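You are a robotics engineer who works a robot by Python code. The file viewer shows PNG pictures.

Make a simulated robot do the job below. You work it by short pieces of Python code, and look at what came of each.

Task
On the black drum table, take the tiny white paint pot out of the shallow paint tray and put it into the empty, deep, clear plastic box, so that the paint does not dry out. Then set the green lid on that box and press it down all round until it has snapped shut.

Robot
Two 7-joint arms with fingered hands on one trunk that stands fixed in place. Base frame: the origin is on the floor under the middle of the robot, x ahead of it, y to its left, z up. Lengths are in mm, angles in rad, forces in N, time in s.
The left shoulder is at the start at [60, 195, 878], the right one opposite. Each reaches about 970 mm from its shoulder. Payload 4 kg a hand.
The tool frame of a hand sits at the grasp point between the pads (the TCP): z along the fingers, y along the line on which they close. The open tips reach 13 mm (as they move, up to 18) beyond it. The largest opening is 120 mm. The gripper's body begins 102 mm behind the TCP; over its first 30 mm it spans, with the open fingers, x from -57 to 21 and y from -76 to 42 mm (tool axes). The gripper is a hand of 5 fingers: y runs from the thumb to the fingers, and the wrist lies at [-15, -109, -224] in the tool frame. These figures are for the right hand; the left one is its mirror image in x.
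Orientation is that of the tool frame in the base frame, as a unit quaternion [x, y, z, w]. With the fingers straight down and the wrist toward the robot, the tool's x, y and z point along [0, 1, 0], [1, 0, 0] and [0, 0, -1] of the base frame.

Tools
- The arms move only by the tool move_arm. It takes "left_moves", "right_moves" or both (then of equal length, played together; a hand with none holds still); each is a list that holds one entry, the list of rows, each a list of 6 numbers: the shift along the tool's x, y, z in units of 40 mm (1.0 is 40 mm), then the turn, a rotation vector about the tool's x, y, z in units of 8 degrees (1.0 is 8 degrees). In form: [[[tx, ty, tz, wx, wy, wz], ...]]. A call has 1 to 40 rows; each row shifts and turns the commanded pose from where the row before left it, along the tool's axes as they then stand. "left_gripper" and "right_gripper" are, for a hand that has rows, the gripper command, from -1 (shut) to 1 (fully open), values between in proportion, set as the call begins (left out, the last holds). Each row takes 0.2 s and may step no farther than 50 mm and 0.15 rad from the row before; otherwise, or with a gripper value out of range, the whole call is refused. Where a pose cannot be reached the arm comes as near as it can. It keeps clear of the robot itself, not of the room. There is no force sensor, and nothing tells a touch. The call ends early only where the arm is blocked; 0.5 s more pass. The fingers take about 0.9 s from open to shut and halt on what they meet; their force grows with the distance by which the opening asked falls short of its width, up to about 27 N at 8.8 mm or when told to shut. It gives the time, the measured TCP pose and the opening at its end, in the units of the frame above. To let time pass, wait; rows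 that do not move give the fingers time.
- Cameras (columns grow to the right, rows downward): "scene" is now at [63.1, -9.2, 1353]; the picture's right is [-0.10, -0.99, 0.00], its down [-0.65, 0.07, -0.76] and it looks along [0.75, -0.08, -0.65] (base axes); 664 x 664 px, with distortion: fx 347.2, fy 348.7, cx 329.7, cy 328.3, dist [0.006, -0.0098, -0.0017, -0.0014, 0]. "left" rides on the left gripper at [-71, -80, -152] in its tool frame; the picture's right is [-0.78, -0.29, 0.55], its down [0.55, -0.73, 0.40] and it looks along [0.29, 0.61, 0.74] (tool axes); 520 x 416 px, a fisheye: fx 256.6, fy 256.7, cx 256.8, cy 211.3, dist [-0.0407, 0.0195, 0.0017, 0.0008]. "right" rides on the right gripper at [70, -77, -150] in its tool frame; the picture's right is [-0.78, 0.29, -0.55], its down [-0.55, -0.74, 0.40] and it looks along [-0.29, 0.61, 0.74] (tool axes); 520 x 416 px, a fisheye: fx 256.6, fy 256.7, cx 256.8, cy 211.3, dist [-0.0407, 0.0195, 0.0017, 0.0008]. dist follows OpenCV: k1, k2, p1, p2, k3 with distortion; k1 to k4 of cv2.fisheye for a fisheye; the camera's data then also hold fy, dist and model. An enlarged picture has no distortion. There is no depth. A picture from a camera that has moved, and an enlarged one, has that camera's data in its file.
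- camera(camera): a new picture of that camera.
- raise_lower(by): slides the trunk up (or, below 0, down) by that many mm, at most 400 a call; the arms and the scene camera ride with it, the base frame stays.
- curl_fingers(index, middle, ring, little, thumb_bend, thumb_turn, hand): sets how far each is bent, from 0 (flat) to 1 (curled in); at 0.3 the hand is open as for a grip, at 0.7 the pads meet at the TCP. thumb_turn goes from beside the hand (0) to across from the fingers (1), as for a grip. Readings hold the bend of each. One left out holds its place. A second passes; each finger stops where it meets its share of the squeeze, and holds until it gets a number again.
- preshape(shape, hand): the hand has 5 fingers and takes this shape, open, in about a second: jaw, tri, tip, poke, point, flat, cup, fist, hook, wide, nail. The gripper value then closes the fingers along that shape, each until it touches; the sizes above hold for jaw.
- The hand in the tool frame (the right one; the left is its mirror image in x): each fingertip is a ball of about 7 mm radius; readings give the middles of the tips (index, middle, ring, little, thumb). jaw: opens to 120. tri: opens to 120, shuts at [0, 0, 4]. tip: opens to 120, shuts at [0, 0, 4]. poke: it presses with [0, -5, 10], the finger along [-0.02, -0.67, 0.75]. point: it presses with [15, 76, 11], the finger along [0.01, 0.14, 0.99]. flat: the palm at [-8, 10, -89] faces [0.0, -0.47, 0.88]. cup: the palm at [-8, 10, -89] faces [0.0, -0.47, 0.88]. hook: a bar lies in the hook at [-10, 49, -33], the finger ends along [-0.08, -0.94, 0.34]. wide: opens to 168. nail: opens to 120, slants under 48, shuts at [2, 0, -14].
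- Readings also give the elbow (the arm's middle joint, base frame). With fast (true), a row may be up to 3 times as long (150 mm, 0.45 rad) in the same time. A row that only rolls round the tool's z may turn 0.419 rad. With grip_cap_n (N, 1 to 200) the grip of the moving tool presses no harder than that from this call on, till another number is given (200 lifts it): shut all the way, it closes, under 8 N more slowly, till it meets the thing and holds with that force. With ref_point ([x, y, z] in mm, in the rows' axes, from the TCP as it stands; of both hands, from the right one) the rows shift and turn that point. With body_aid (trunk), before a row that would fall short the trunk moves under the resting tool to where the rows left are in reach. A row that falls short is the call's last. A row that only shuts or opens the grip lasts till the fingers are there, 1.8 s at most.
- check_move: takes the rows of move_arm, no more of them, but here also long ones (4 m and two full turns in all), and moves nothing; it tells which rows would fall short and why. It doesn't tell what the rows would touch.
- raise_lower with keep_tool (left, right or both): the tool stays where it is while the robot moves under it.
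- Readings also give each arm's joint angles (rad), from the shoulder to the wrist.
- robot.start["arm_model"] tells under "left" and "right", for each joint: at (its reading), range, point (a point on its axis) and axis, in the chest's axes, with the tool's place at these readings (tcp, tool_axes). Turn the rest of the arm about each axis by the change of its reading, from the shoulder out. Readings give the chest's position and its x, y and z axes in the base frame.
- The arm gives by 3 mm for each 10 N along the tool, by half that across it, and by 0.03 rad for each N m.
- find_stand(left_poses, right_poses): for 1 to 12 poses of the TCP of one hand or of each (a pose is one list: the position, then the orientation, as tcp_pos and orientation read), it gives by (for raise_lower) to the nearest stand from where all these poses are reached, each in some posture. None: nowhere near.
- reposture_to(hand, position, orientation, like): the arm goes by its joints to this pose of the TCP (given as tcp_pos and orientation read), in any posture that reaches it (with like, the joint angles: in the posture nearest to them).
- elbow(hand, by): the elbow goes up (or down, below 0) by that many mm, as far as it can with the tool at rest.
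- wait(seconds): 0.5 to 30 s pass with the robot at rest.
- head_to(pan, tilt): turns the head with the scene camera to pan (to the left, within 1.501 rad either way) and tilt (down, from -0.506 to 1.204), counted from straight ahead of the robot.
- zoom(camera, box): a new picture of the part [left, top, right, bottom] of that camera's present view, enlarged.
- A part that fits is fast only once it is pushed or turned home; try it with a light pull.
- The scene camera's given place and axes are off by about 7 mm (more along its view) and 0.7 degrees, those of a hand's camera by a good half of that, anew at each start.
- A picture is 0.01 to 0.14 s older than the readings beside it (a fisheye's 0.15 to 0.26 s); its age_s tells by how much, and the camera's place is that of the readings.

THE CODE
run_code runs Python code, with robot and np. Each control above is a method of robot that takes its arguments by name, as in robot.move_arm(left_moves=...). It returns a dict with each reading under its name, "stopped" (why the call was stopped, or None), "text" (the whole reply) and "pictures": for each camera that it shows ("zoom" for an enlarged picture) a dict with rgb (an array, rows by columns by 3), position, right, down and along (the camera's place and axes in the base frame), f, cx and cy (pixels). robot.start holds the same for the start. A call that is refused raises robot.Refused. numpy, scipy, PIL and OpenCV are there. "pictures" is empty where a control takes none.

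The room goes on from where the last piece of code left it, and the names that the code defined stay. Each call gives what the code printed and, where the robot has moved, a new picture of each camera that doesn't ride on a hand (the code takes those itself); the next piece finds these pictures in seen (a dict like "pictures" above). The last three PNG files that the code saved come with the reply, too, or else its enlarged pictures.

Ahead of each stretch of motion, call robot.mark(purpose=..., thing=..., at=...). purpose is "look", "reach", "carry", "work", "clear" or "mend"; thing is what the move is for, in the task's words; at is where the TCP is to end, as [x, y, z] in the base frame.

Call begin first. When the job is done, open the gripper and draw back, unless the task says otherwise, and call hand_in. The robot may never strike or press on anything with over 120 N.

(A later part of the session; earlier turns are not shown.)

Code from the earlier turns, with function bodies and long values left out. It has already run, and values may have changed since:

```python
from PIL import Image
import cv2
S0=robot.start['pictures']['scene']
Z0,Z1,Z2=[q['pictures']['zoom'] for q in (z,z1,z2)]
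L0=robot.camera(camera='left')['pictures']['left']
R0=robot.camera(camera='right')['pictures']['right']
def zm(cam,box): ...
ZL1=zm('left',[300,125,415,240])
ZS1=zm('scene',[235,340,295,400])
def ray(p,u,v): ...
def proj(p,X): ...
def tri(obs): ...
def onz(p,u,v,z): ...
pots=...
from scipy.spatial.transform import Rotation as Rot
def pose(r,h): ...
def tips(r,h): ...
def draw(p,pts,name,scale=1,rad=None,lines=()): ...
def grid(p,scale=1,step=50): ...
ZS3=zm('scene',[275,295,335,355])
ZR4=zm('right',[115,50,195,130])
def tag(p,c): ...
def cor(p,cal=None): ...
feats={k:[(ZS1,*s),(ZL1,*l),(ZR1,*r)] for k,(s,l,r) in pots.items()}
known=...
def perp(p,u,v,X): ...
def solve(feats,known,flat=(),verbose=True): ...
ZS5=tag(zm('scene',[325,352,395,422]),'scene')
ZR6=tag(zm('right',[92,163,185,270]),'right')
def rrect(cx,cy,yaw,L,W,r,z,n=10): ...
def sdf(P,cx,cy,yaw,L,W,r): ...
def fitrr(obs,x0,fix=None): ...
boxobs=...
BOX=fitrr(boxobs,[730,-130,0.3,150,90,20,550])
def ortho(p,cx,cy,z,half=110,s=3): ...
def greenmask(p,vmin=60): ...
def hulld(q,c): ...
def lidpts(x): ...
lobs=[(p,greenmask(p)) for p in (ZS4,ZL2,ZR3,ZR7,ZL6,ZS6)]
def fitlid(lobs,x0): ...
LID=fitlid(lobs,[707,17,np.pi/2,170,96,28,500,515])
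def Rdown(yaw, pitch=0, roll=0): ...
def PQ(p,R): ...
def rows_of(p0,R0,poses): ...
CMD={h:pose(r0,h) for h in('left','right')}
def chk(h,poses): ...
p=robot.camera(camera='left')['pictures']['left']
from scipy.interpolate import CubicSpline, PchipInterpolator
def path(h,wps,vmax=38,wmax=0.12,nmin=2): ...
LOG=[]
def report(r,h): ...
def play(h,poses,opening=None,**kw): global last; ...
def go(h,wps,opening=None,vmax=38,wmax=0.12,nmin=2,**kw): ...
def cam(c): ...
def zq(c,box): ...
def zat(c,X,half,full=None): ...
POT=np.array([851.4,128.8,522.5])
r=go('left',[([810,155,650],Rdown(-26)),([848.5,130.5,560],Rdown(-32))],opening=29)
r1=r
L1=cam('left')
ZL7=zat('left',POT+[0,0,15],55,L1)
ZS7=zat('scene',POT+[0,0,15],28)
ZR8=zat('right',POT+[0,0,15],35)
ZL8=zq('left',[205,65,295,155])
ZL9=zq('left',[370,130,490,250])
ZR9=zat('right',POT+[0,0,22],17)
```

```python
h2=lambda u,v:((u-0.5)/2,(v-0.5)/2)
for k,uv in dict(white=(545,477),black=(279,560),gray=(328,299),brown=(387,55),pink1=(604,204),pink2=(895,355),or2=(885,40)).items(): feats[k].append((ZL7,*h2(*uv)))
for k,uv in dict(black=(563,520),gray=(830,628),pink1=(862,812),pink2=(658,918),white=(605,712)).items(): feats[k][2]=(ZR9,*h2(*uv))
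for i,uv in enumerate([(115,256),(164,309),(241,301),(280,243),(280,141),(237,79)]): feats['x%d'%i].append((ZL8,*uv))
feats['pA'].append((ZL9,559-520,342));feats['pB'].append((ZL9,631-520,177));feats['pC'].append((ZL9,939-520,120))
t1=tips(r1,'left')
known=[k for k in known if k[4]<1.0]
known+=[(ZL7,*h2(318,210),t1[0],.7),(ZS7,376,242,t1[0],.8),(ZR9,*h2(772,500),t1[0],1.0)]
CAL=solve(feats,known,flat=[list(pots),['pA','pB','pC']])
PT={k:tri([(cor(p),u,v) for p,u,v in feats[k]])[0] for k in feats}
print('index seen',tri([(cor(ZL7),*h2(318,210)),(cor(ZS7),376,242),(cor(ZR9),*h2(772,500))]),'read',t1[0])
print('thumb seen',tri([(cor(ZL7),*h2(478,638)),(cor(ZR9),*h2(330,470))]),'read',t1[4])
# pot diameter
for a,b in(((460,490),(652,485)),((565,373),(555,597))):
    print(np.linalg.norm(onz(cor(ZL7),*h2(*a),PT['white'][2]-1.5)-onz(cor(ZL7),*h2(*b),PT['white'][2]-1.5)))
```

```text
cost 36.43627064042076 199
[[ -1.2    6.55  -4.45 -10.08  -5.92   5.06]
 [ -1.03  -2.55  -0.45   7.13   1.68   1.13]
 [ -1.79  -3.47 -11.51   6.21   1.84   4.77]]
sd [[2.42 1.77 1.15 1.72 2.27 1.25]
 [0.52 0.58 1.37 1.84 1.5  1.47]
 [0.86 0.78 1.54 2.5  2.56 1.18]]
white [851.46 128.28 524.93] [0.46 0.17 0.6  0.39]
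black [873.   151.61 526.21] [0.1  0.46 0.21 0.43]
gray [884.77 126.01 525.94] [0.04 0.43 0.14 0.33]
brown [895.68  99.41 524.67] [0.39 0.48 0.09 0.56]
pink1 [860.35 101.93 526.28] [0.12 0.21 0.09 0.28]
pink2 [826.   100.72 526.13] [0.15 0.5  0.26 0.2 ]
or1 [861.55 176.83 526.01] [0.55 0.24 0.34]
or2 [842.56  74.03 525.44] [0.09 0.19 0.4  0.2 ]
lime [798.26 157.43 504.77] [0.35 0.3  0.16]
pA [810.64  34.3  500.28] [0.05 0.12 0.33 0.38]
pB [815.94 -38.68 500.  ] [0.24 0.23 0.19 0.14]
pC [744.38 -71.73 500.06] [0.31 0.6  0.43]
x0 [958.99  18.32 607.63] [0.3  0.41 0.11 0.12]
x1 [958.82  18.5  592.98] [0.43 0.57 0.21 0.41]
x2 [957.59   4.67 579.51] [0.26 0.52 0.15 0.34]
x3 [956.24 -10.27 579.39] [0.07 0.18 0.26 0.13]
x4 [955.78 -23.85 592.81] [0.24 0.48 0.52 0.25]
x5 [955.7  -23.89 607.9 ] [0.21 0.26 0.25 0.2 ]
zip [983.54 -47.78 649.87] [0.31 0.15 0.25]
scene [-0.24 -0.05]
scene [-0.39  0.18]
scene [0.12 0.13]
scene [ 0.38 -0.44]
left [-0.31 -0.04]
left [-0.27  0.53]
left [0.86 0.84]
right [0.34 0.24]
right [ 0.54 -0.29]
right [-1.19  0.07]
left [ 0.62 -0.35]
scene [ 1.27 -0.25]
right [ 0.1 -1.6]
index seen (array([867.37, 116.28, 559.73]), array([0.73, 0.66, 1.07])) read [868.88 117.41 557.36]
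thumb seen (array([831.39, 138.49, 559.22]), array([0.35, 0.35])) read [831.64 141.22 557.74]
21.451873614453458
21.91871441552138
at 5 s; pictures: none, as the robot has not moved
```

```python
Wp=np.mean([onz(cor(p),u,v,525.8) for p,u,v in feats['white'] if p is not ZR9],0);print(Wp)
def circ(a,b,c):
    A=2*np.array([b-a,c-a])[:,:2];x=np.linalg.solve(A,[np.sum((b-a)[:2]**2),np.sum((c-a)[:2]**2)]);return a[:2]+x,np.linalg.norm(x),np.degrees(np.arctan2(x[1],x[0]))
pk,Rr,ang=circ(Wp,PT['gray'],PT['pink1']);print(pk,Rr,ang)
Rg=Rdown(-29)
vis=np.array([-1.2,-0.9,1.8]);err=pose(r1,'left')[0]-CMD['left'][0]
tgt=np.r_[pk,522]-Rg@np.array([-0.1,19.8,4.8])-vis;print(tgt,tgt-err)
r2=go('left',[(tgt-err+[0,0,13],Rg)],opening=25,vmax=12,nmin=4)
def look3(r,X,hl=45,hs=20,hr=17):
    a=zat('left',X,hl);b=zat('scene',X,hs);c=zat('right',X,hr);t=tips(r,'left')[[0,4]]
    draw(cor(a),t,'a.png',2,7);draw(cor(b),t,'b.png',1.5,7);draw(cor(c),t,'c.png',2,7)
    return a,b,c
A2,B2,C2=look3(r2,Wp+[0,0,5]);print(tips(r2,'left')[[0,4]])
```

```text
[851.07 128.28 525.8 ]
[867.39 119.22] 18.664107827732057 -29.051294743445446
[851.32 129.8  525.  ] [849.12 131.2  522.9 ]
left t 5.9 stopped None tcp [848.9 130.5 538. ] err [-0.22 -0.7   2.1 ] rot err(deg) [-0.24 -0.27 -0.07] open 23.4 chest z 876.3
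  tips [[-0.1, 18.9, 4.7], [7.8, -7.5, -56.5], [24.3, -9.5, -66.3], [37.8, -11.8, -73.0], [0.8, -21.2, 4.0]] bend [0.62, 0.93, 0.95, 0.96, 0.62, 1.0]
[[865.39 121.21 533.42]
 [830.78 141.48 533.87]]
at 6 s; pictures: scene, a.png, b.png, c.png
```

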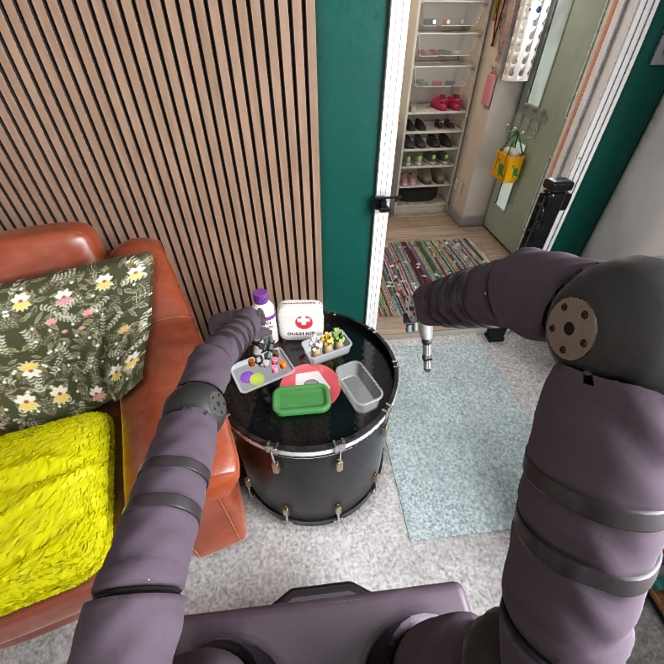

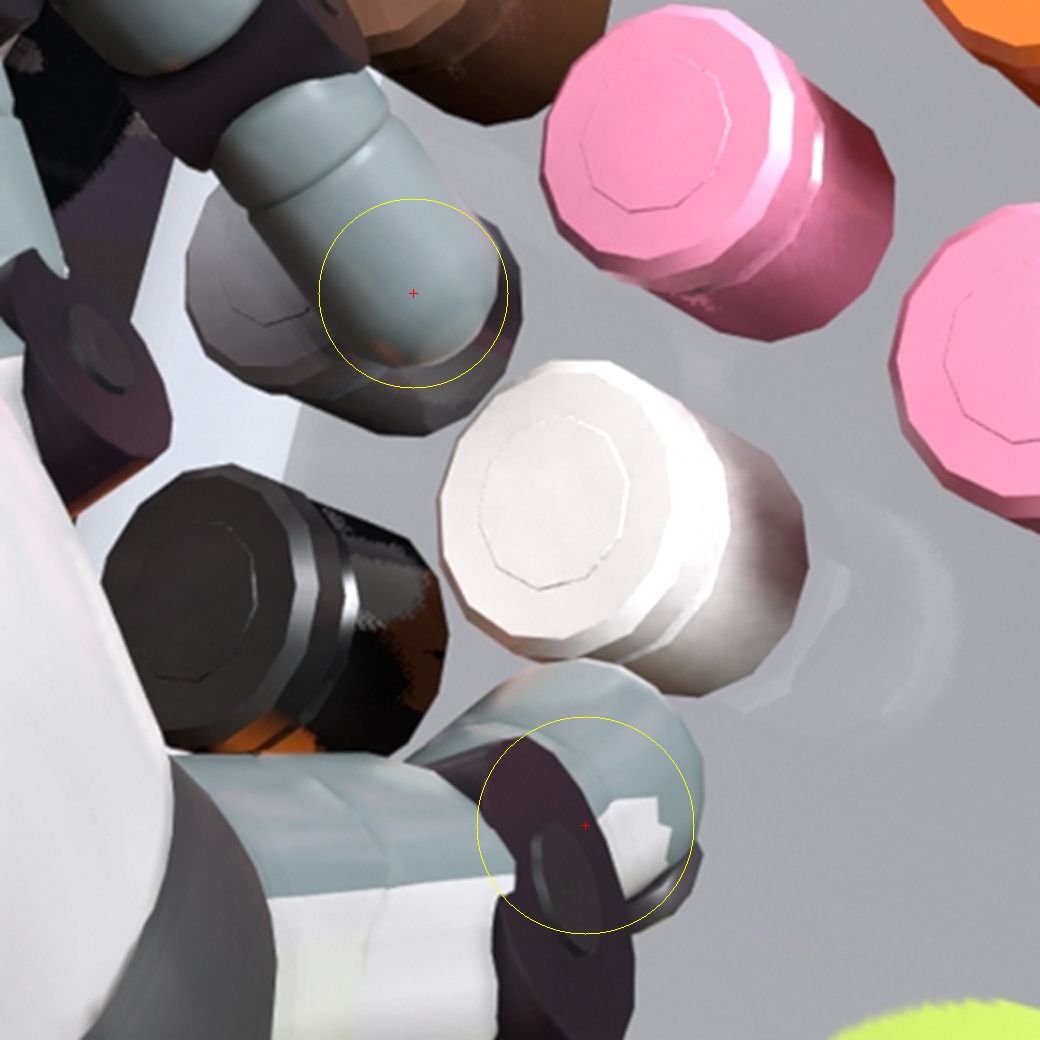

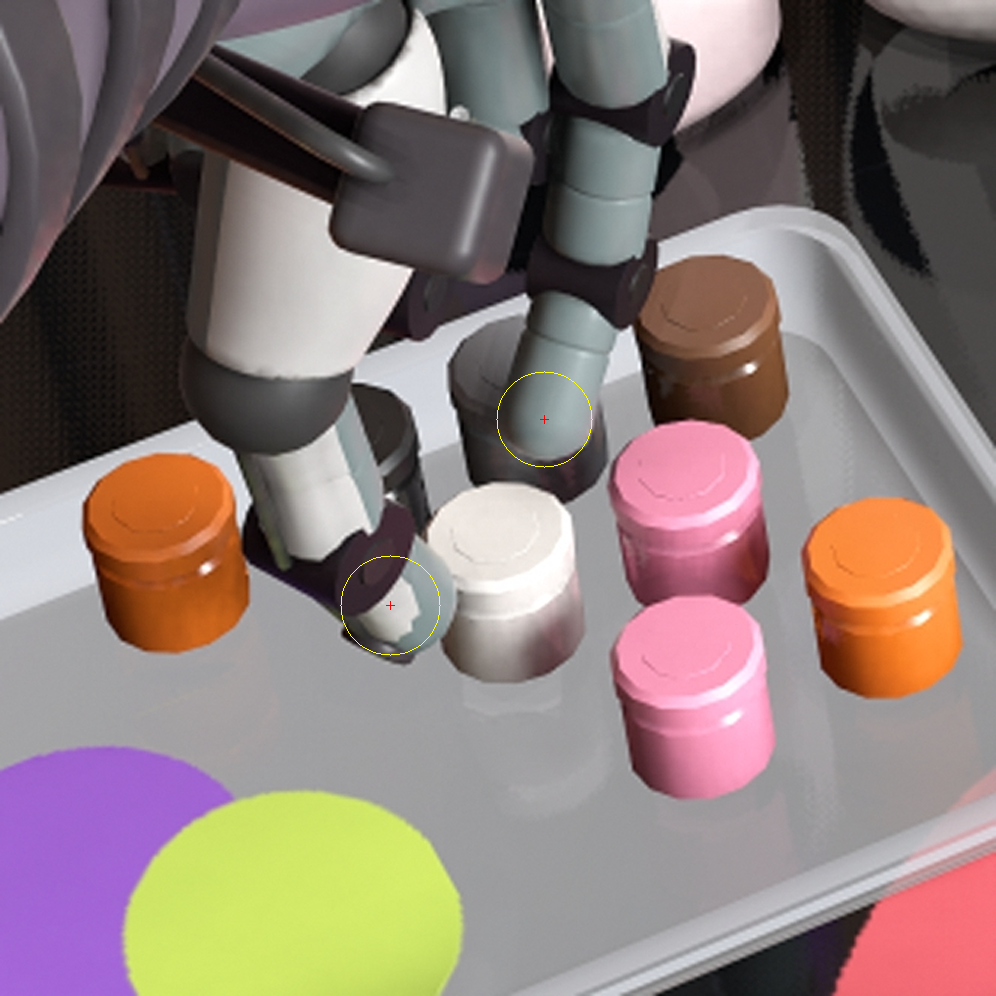

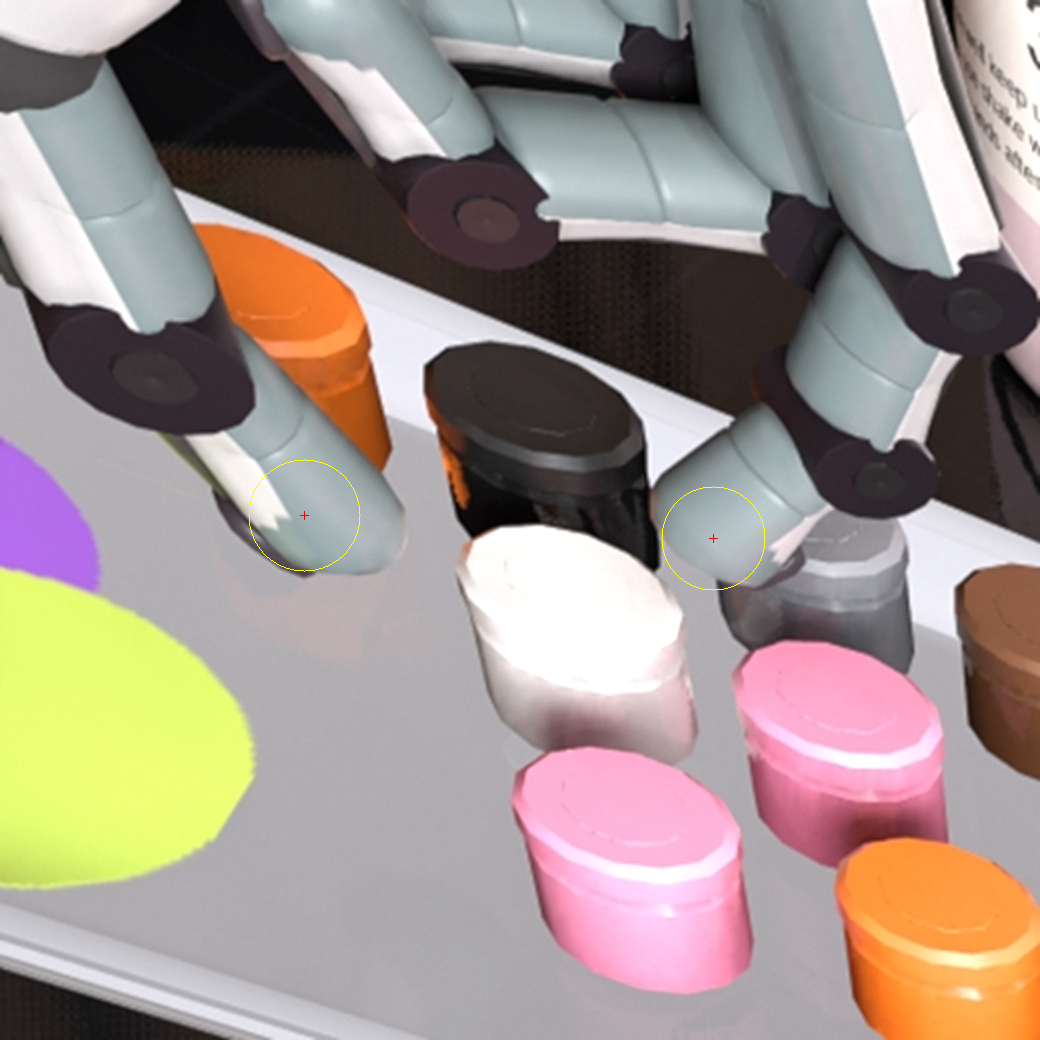

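```python
h15=lambda u,v:((u+0.5)/1.5-0.5,(v+0.5)/1.5-0.5)
def t3(a,b,c,pics):
    ob=[]
    if a: ob.append((cor(pics[0]),*h2(*a)))
    if b: ob.append((cor(pics[1]),*h15(*b)))
    if c: ob.append((cor(pics[2]),*h2(*c)))
    return tri(ob)
P2=(A2,B2,C2)
I=t3((412,280),(549,413),(722,522),P2);T=t3((588,778),(405,598),(335,517),P2)
W=t3((554,502),(497,530),(572,597),P2);K=t3((656,133),(682,470),(838,695),P2)
print('index',I,'\nthumb',T,'\nwhite',W,'\npink',K)
print(onz(cor(A2),*h2(554,502),525.8),onz(cor(A2),*h2(656,133),525.8),onz(cor(A2),*h2(285,252),525.8))
print(tips(r2,'left')[[0,4]], pk)
```

```text
index (array([865.33, 120.36, 535.44]), array([0.59, 0.56, 1.15])) 
thumb (array([832.27, 139.29, 534.16]), array([0.24, 0.46, 0.53])) 
white (array([850.9 , 128.02, 525.33]), array([0.19, 0.83, 0.73])) 
pink (array([860.12, 101.95, 526.52]), array([0.38, 0.36, 0.46]))
[850.57 127.77 525.8 ] [860.27 101.68 525.8 ] [883.96 125.56 525.8 ]
[[865.39 121.21 533.42]
 [830.78 141.48 533.87]] [867.39 119.22]
at 6 s; pictures: none, as the robot has not moved
```

```python
p0=CMD['left'][0]
r3=play('left',[(p0+d,Rg) for d in np.array([[1.3,-1.1,-1],[1.7,-1.4,-4],[1.7,-1.4,-8],[1.7,-1.4,-11.5],[1.7,-1.4,-13]])])
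A3,B3,C3=look3(r3,Wp+[0,0,0]);print(tips(r3,'left')[[0,4]])
```

```text
left t 7.3 stopped None tcp [851.9 130.1 525.5] err [1.08 0.3  2.6 ] rot err(deg) [-0.14 -0.22 -0.07] open 23.5 chest z 876.3
  tips [[-0.1, 18.9, 4.7], [7.8, -7.5, -56.5], [24.3, -9.5, -66.3], [37.8, -11.8, -73.0], [0.8, -21.2, 4.0]] bend [0.62, 0.93, 0.95, 0.96, 0.62, 1.0]
[[868.39 120.82 520.88]
 [833.78 141.09 521.41]]
at 7 s; pictures: scene, a.png, b.png, c.png
```

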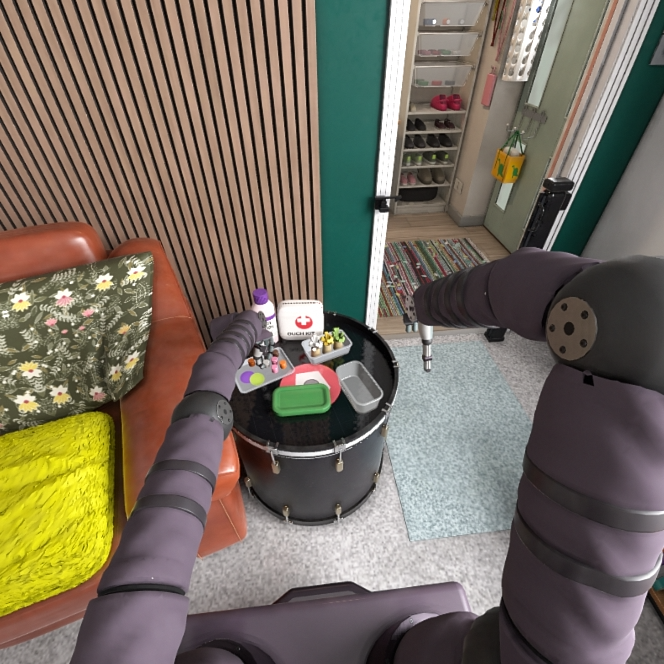

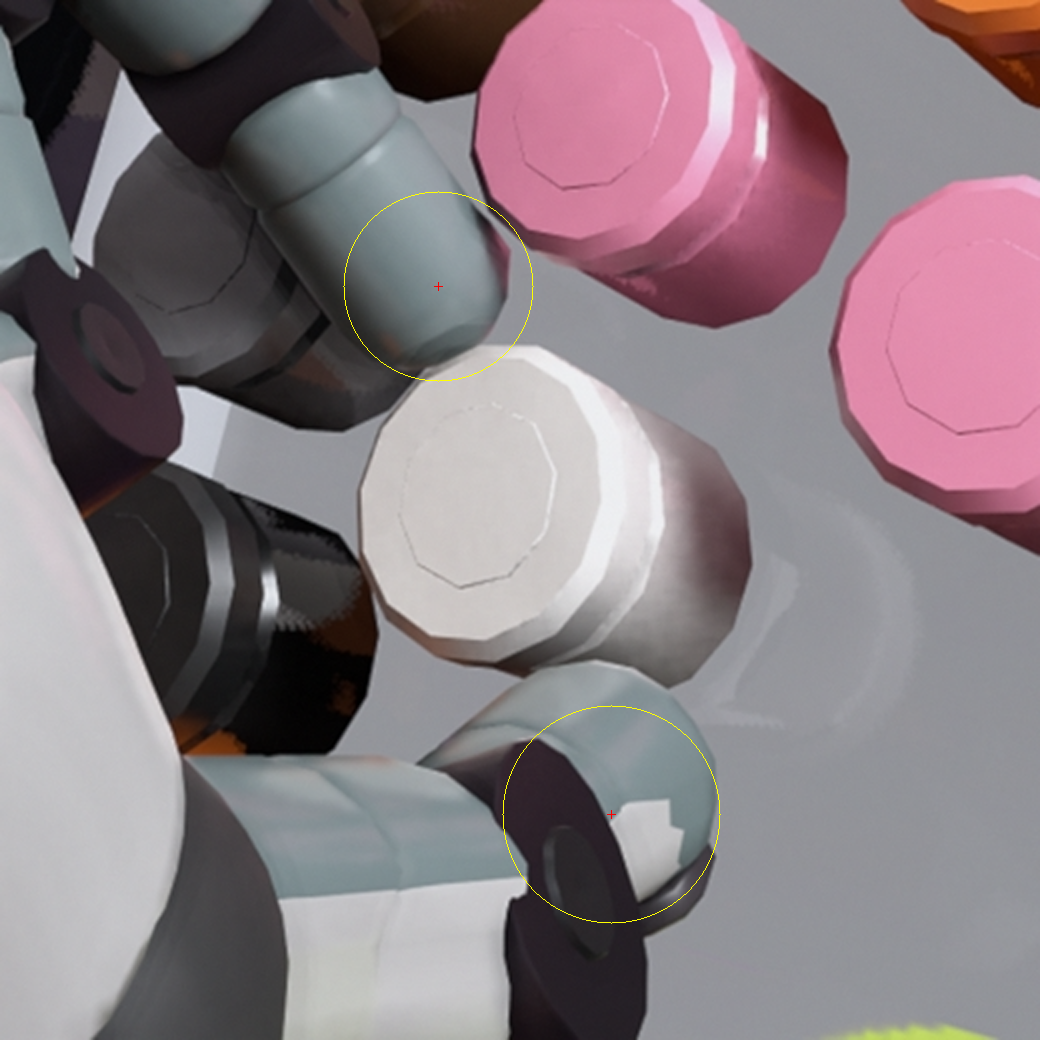

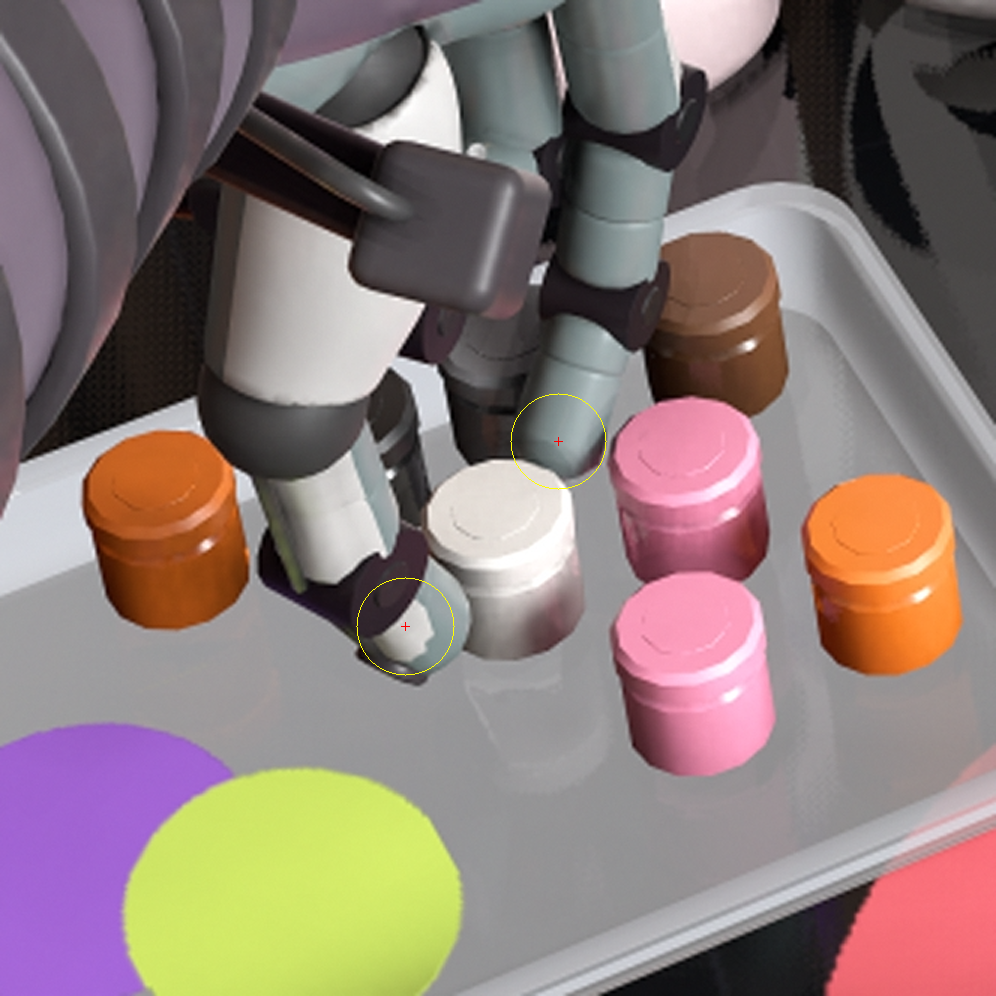

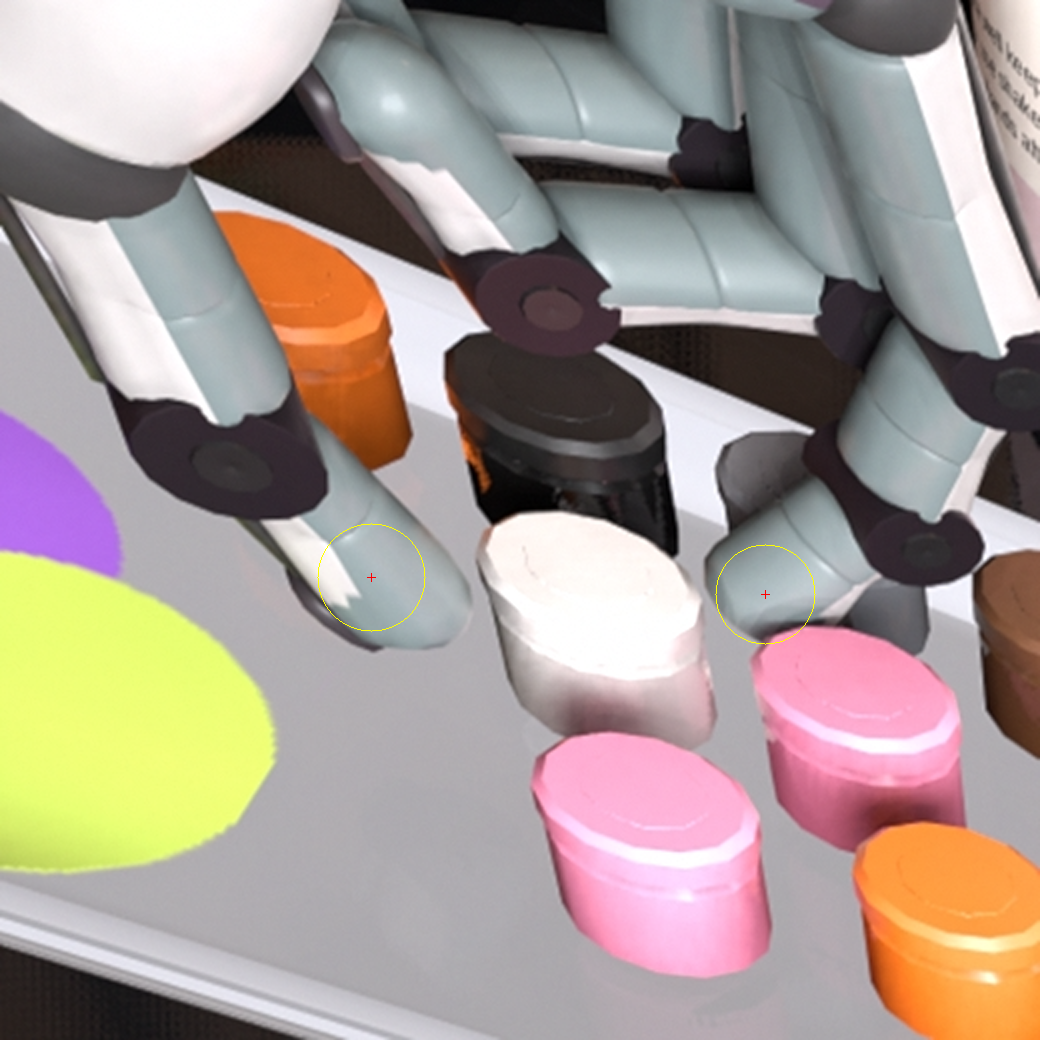

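```python
P3=(A3,B3,C3)
print('index',t3((424,281),(563,434),(775,580),P3),'\nthumb',t3((600,780),(418,620),(402,590),P3),'\nwhite',t3((478,495),(497,508),(590,584),P3))
print('gray',onz(cor(A3),*h2(183,240),525.8),'pink',onz(cor(A3),*h2(592,105),525.8))
Ic=t3((424,281),(563,434),(775,580),P3)[0]
ims=[]
for p in (B3,C3):
    q=cor(p);im=draw(q,[],None,1040/p['rgb'].shape[0],lines=[rrect(850.7,127.9,0,21.6,21.6,10.79,zz) for zz in (524.5,520,505)]);ims.append(im[300:900,300:900])
Image.fromarray(np.hstack(ims)).save('a.png')
```

```text
index (array([869.51, 120.62, 521.88]), array([0.65, 0.78, 0.95])) 
thumb (array([836.54, 139.97, 519.41]), array([0.4 , 0.34, 0.32])) 
white (array([852.95, 129.46, 523.29]), array([1.25, 0.96, 1.44]))
gray [887.49 129.27 525.8 ] pink [861.94 103.63 525.8 ]
at 7 s; pictures: a.png
```

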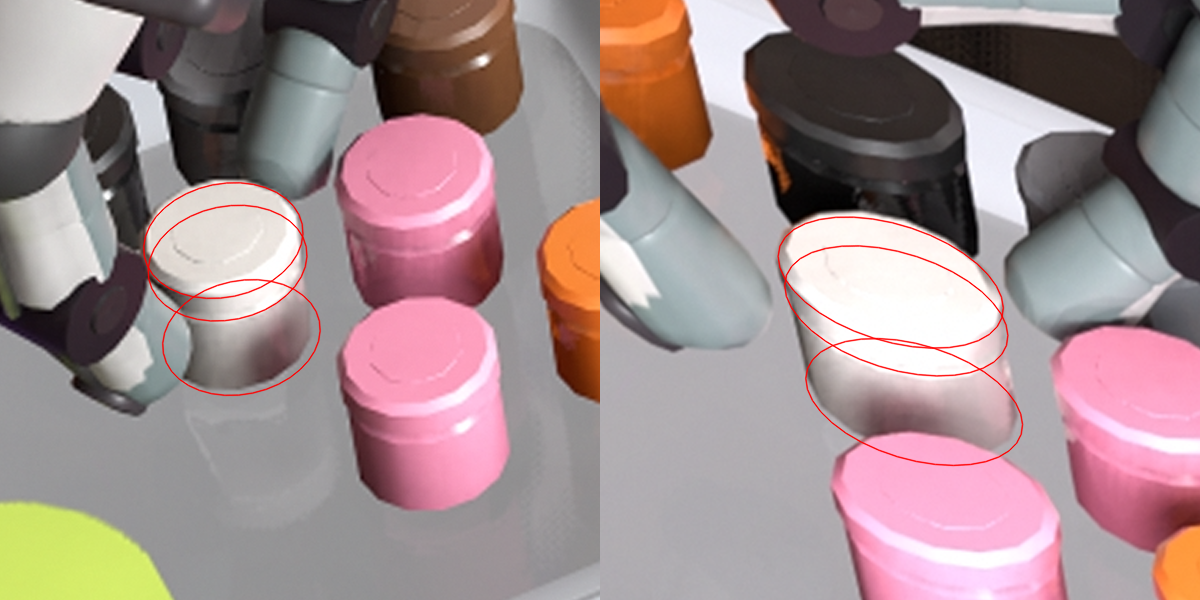

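```python
p0=CMD['left'][0]
r=play('left',[(p0+[-0.4,-0.3,-2.2],Rg)])
p0=CMD['left'][0]
r4=play('left',[(p0,Rg)],opening=0,grip_cap_n=6)
A4,B4,C4=look3(r4,Wp+[0,0,0])
```

```text
left t 7.8 stopped None tcp [852.3 128.5 523.2] err [ 1.88 -1.    2.5 ] rot err(deg) [-0.14 -0.22 -0.07] open 23.5 chest z 876.3
  tips [[-0.1, 18.9, 4.7], [7.8, -7.5, -56.5], [24.3, -9.5, -66.3], [37.8, -11.8, -73.0], [0.8, -21.2, 4.0]] bend [0.62, 0.93, 0.95, 0.96, 0.62, 1.0]
left t 9.0 stopped None tcp [852.3 128.5 523.1] err [ 1.88 -1.    2.4 ] rot err(deg) [-0.14 -0.22 -0.07] open 16.1 chest z 876.3
  tips [[-0.2, 15.3, 4.0], [8.2, -7.2, -64.7], [24.3, -8.7, -74.2], [36.9, -9.0, -79.7], [0.2, -16.1, 4.0]] bend [0.65, 0.98, 0.99, 1.0, 0.65, 1.0]
at 9 s; pictures: scene, a.png, b.png, c.png
```

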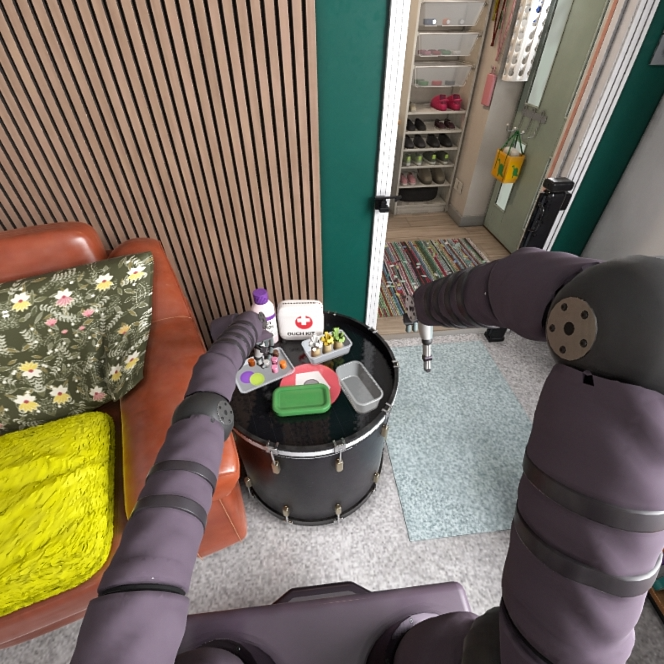

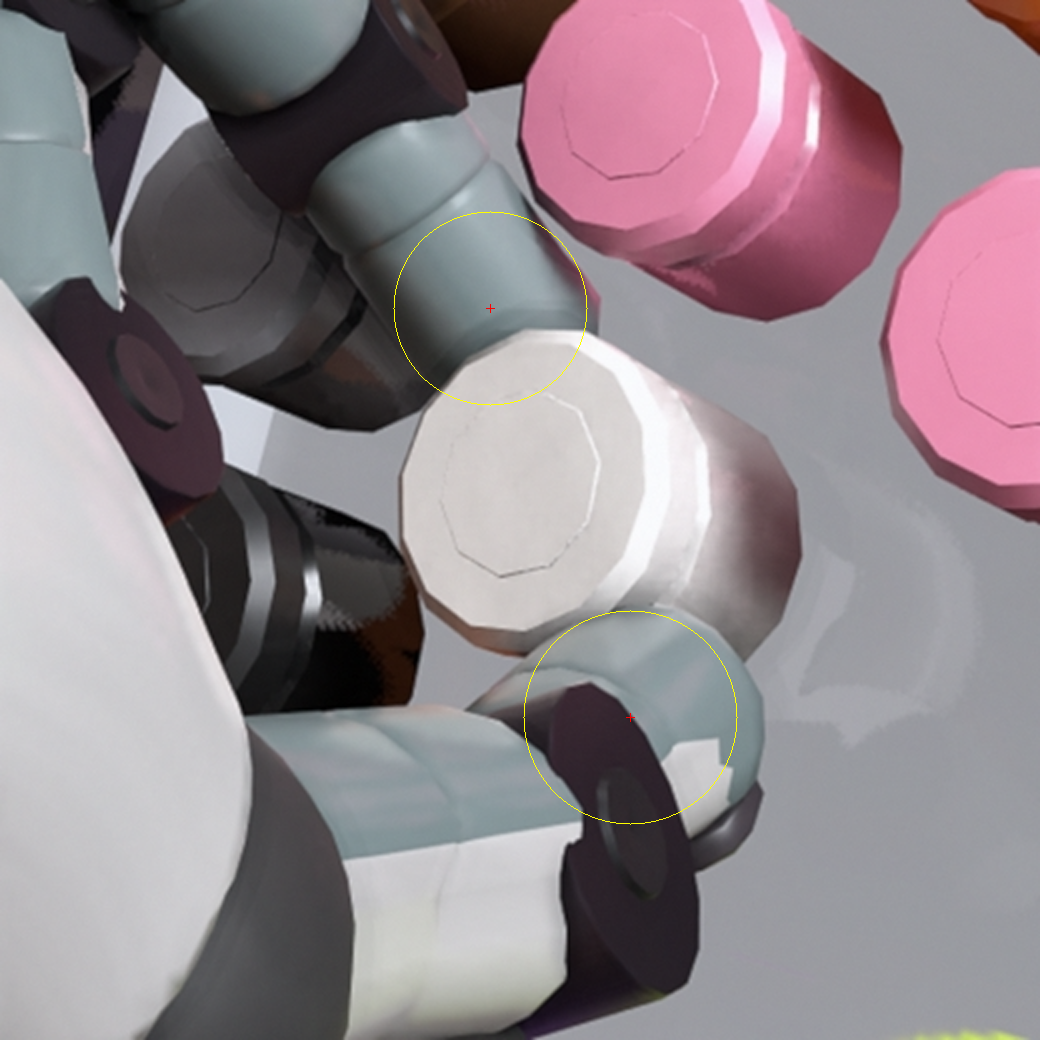

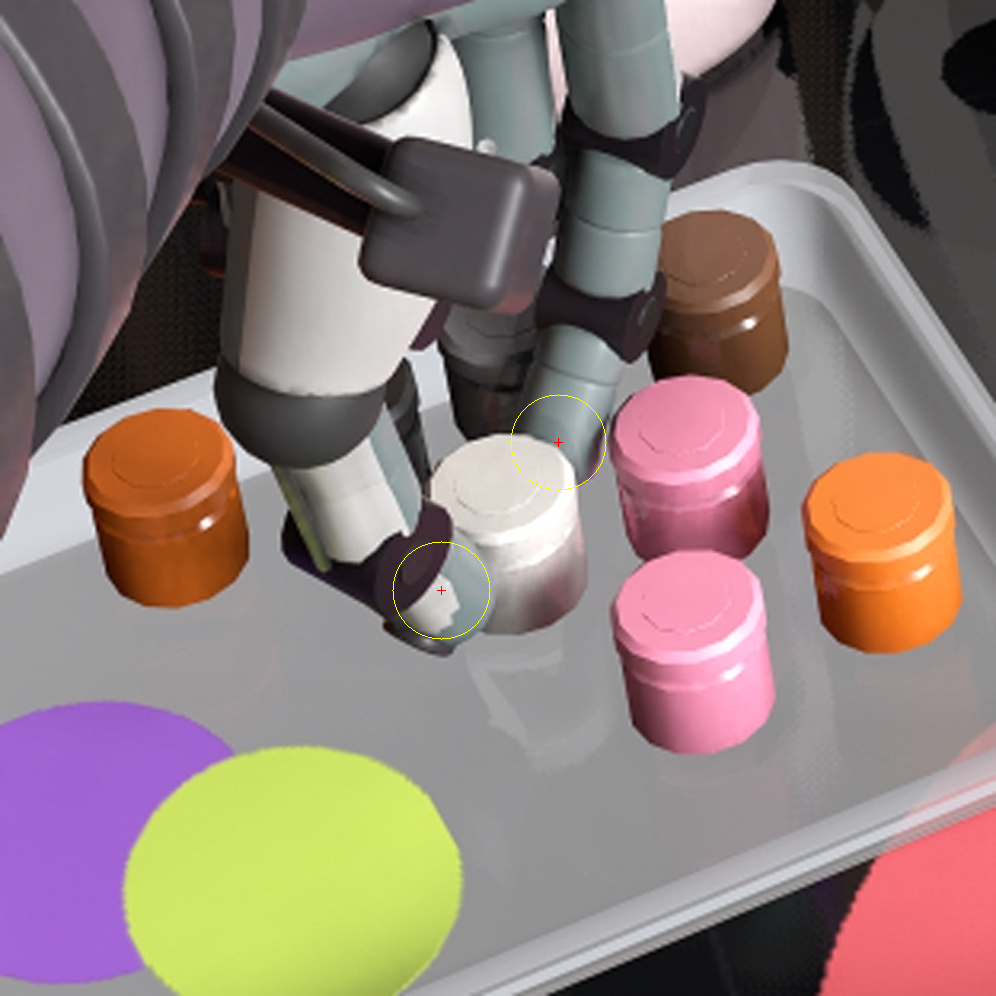

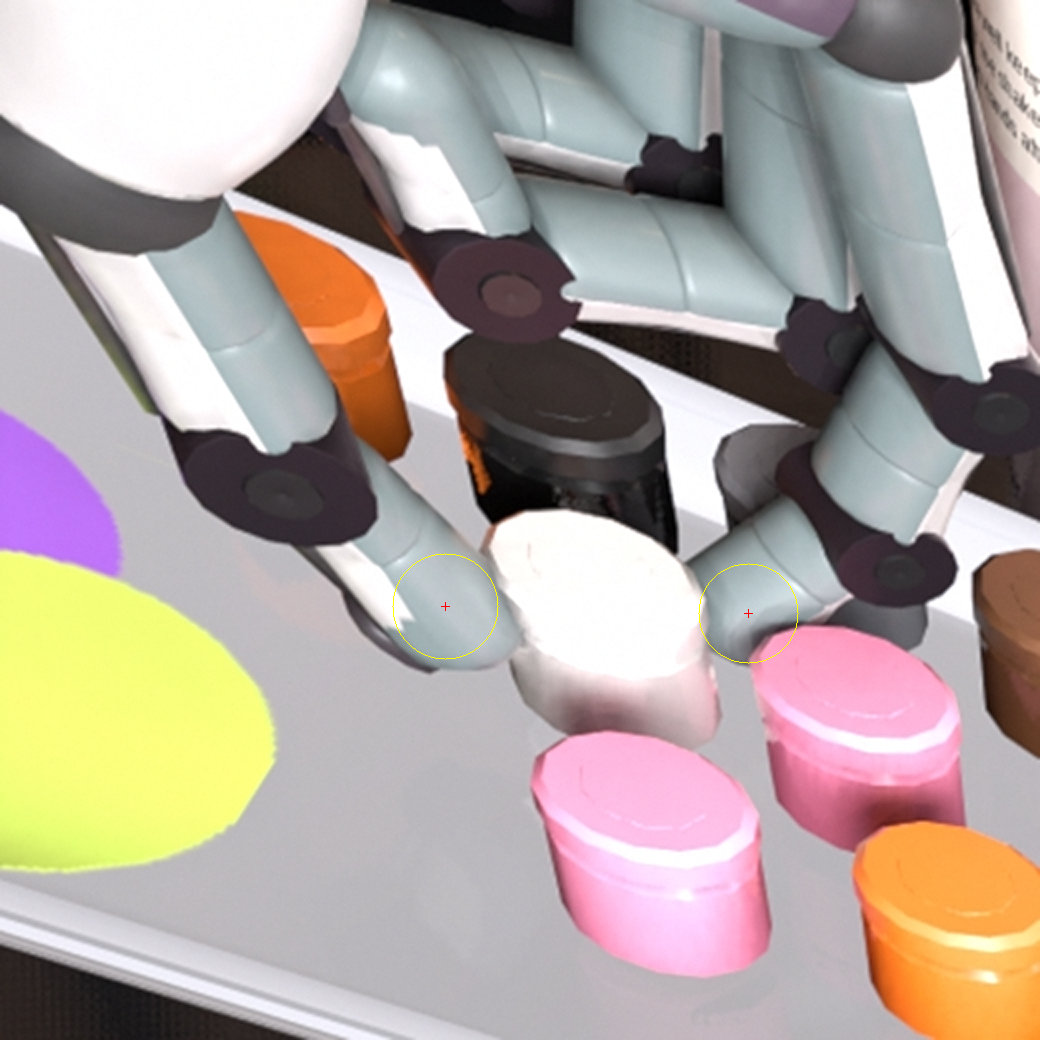

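```python
BOX=fitrr(boxobs,BOX);LID=fitlid(lobs,LID)
fl=fitrr([(ZS5,[(160,267),(200,250),(245,235),(280,233),(305,242),(325,265),(380,335),(440,413)]),(ZR6,[(235,143),(215,152),(200,170),(165,280),(130,385),(290,155),(335,166),(357,185),(364,210),(340,310),(315,420)])],[BOX[0],BOX[1],BOX[2],135,65,15,503],fix={0:BOX[0],1:BOX[1],2:BOX[2]})
Rb=Rdown(-8);pb=np.array([BOX[0],BOX[1],0])
p0=CMD['left'][0]
poses=path('left',[(p0+[-0.5,0.3,25],Rg),(p0+[-12,-12,65],Rg),([775,-20,608],Rdown(-18)),(pb+[0,0,592],Rb)],vmax=32)
print(len(poses),chk('left',poses+[(pb+[0,0,522],Rb)]))
print(np.array([p for p,R in poses]))
```

```text
[711.05, -152.144, 0.347, 165.673, 90.887, 27.151, 556.275] yaw deg 19.865568003030518 rms 1.3639708843024219
[695.167, 19.326, 1.573, 167.644, 96.909, 28.892, 509.364, 527.663] 90.10494842113583 0.16574630546080366
[711.051, -152.144, 0.365, 136.463, 63.729, 19.353, 500.968] yaw deg 20.92718484983201 rms 0.5161214492540941
15 every row is in reach
left fingertips at the last pose, as now bent (base frame): [[726.0, -154.0, 520.0], [705.0, -143.0, 589.0], [706.0, -127.0, 598.0], [707.0, -114.0, 604.0], [696.0, -150.0, 520.0]]
[[ 850.38  129.68  527.18]
 [ 850.07  129.8   541.29]
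 [ 846.29  126.43  567.13]
 [ 836.25  114.54  587.63]
 [ 824.96   94.18  595.4 ]
 [ 812.02   65.72  601.31]
 [ 798.2    33.13  605.37]
 [ 784.22    0.37  607.57]
 [ 770.77  -28.95  607.94]
 [ 757.43  -56.95  606.89]
 [ 743.96  -84.92  604.44]
 [ 730.68 -112.23  600.57]
 [ 720.08 -133.86  596.38]
 [ 713.85 -146.49  593.44]
 [ 711.05 -152.14  592.  ]]
at 9 s; pictures: scene
```

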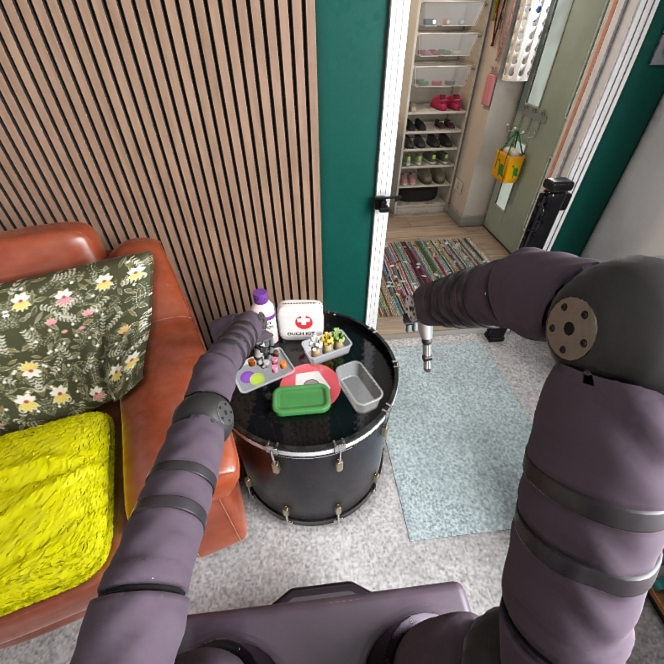

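```python
robot.mark(purpose='carry',thing='tiny white paint pot',at=[711,-152,521])
poses=[(p0+[0,0,2.5],Rg),(p0+[-0.1,0,9],Rg)]+poses[1:]
r5=play('left',poses);print(r5['left_joint angles'],r5['left_elbow'])
L5=cam('left');R5=cam('right')
Image.fromarray(np.hstack([cv2.resize(q['rgb'],None,fx=1.7,fy=1.7,interpolation=cv2.INTER_CUBIC) for q in(L5,R5)])).save('a.png')
A5=zat('left',pb+[0,0,540],115,L5);draw(cor(A5),[],'b.png',2,lines=[rrect(*BOX),rrect(*fl)])
B5=zat('scene',Wp,25);Image.fromarray(B5['rgb']).save('c.png')
```

```text
left t 13.5 stopped None tcp [ 711.9 -152.9  593.7] err [ 0.85 -0.76  1.7 ] rot err(deg) [0.17 0.15 0.05] open 16.2 chest z 877.4
  tips [[-0.5, 15.1, 4.7], [7.5, -3.6, -71.8], [24.6, -7.0, -78.5], [38.1, -6.9, -84.6], [0.2, -16.1, 4.0]] bend [0.65, 1.0, 1.0, 1.0, 0.65, 1.0]
[-0.934, 1.459, -0.702, 1.133, 0.175, 0.335, 0.517] [289.6, -56.5, 982.9]
at 13 s; pictures: scene, a.png, b.png, c.png
```

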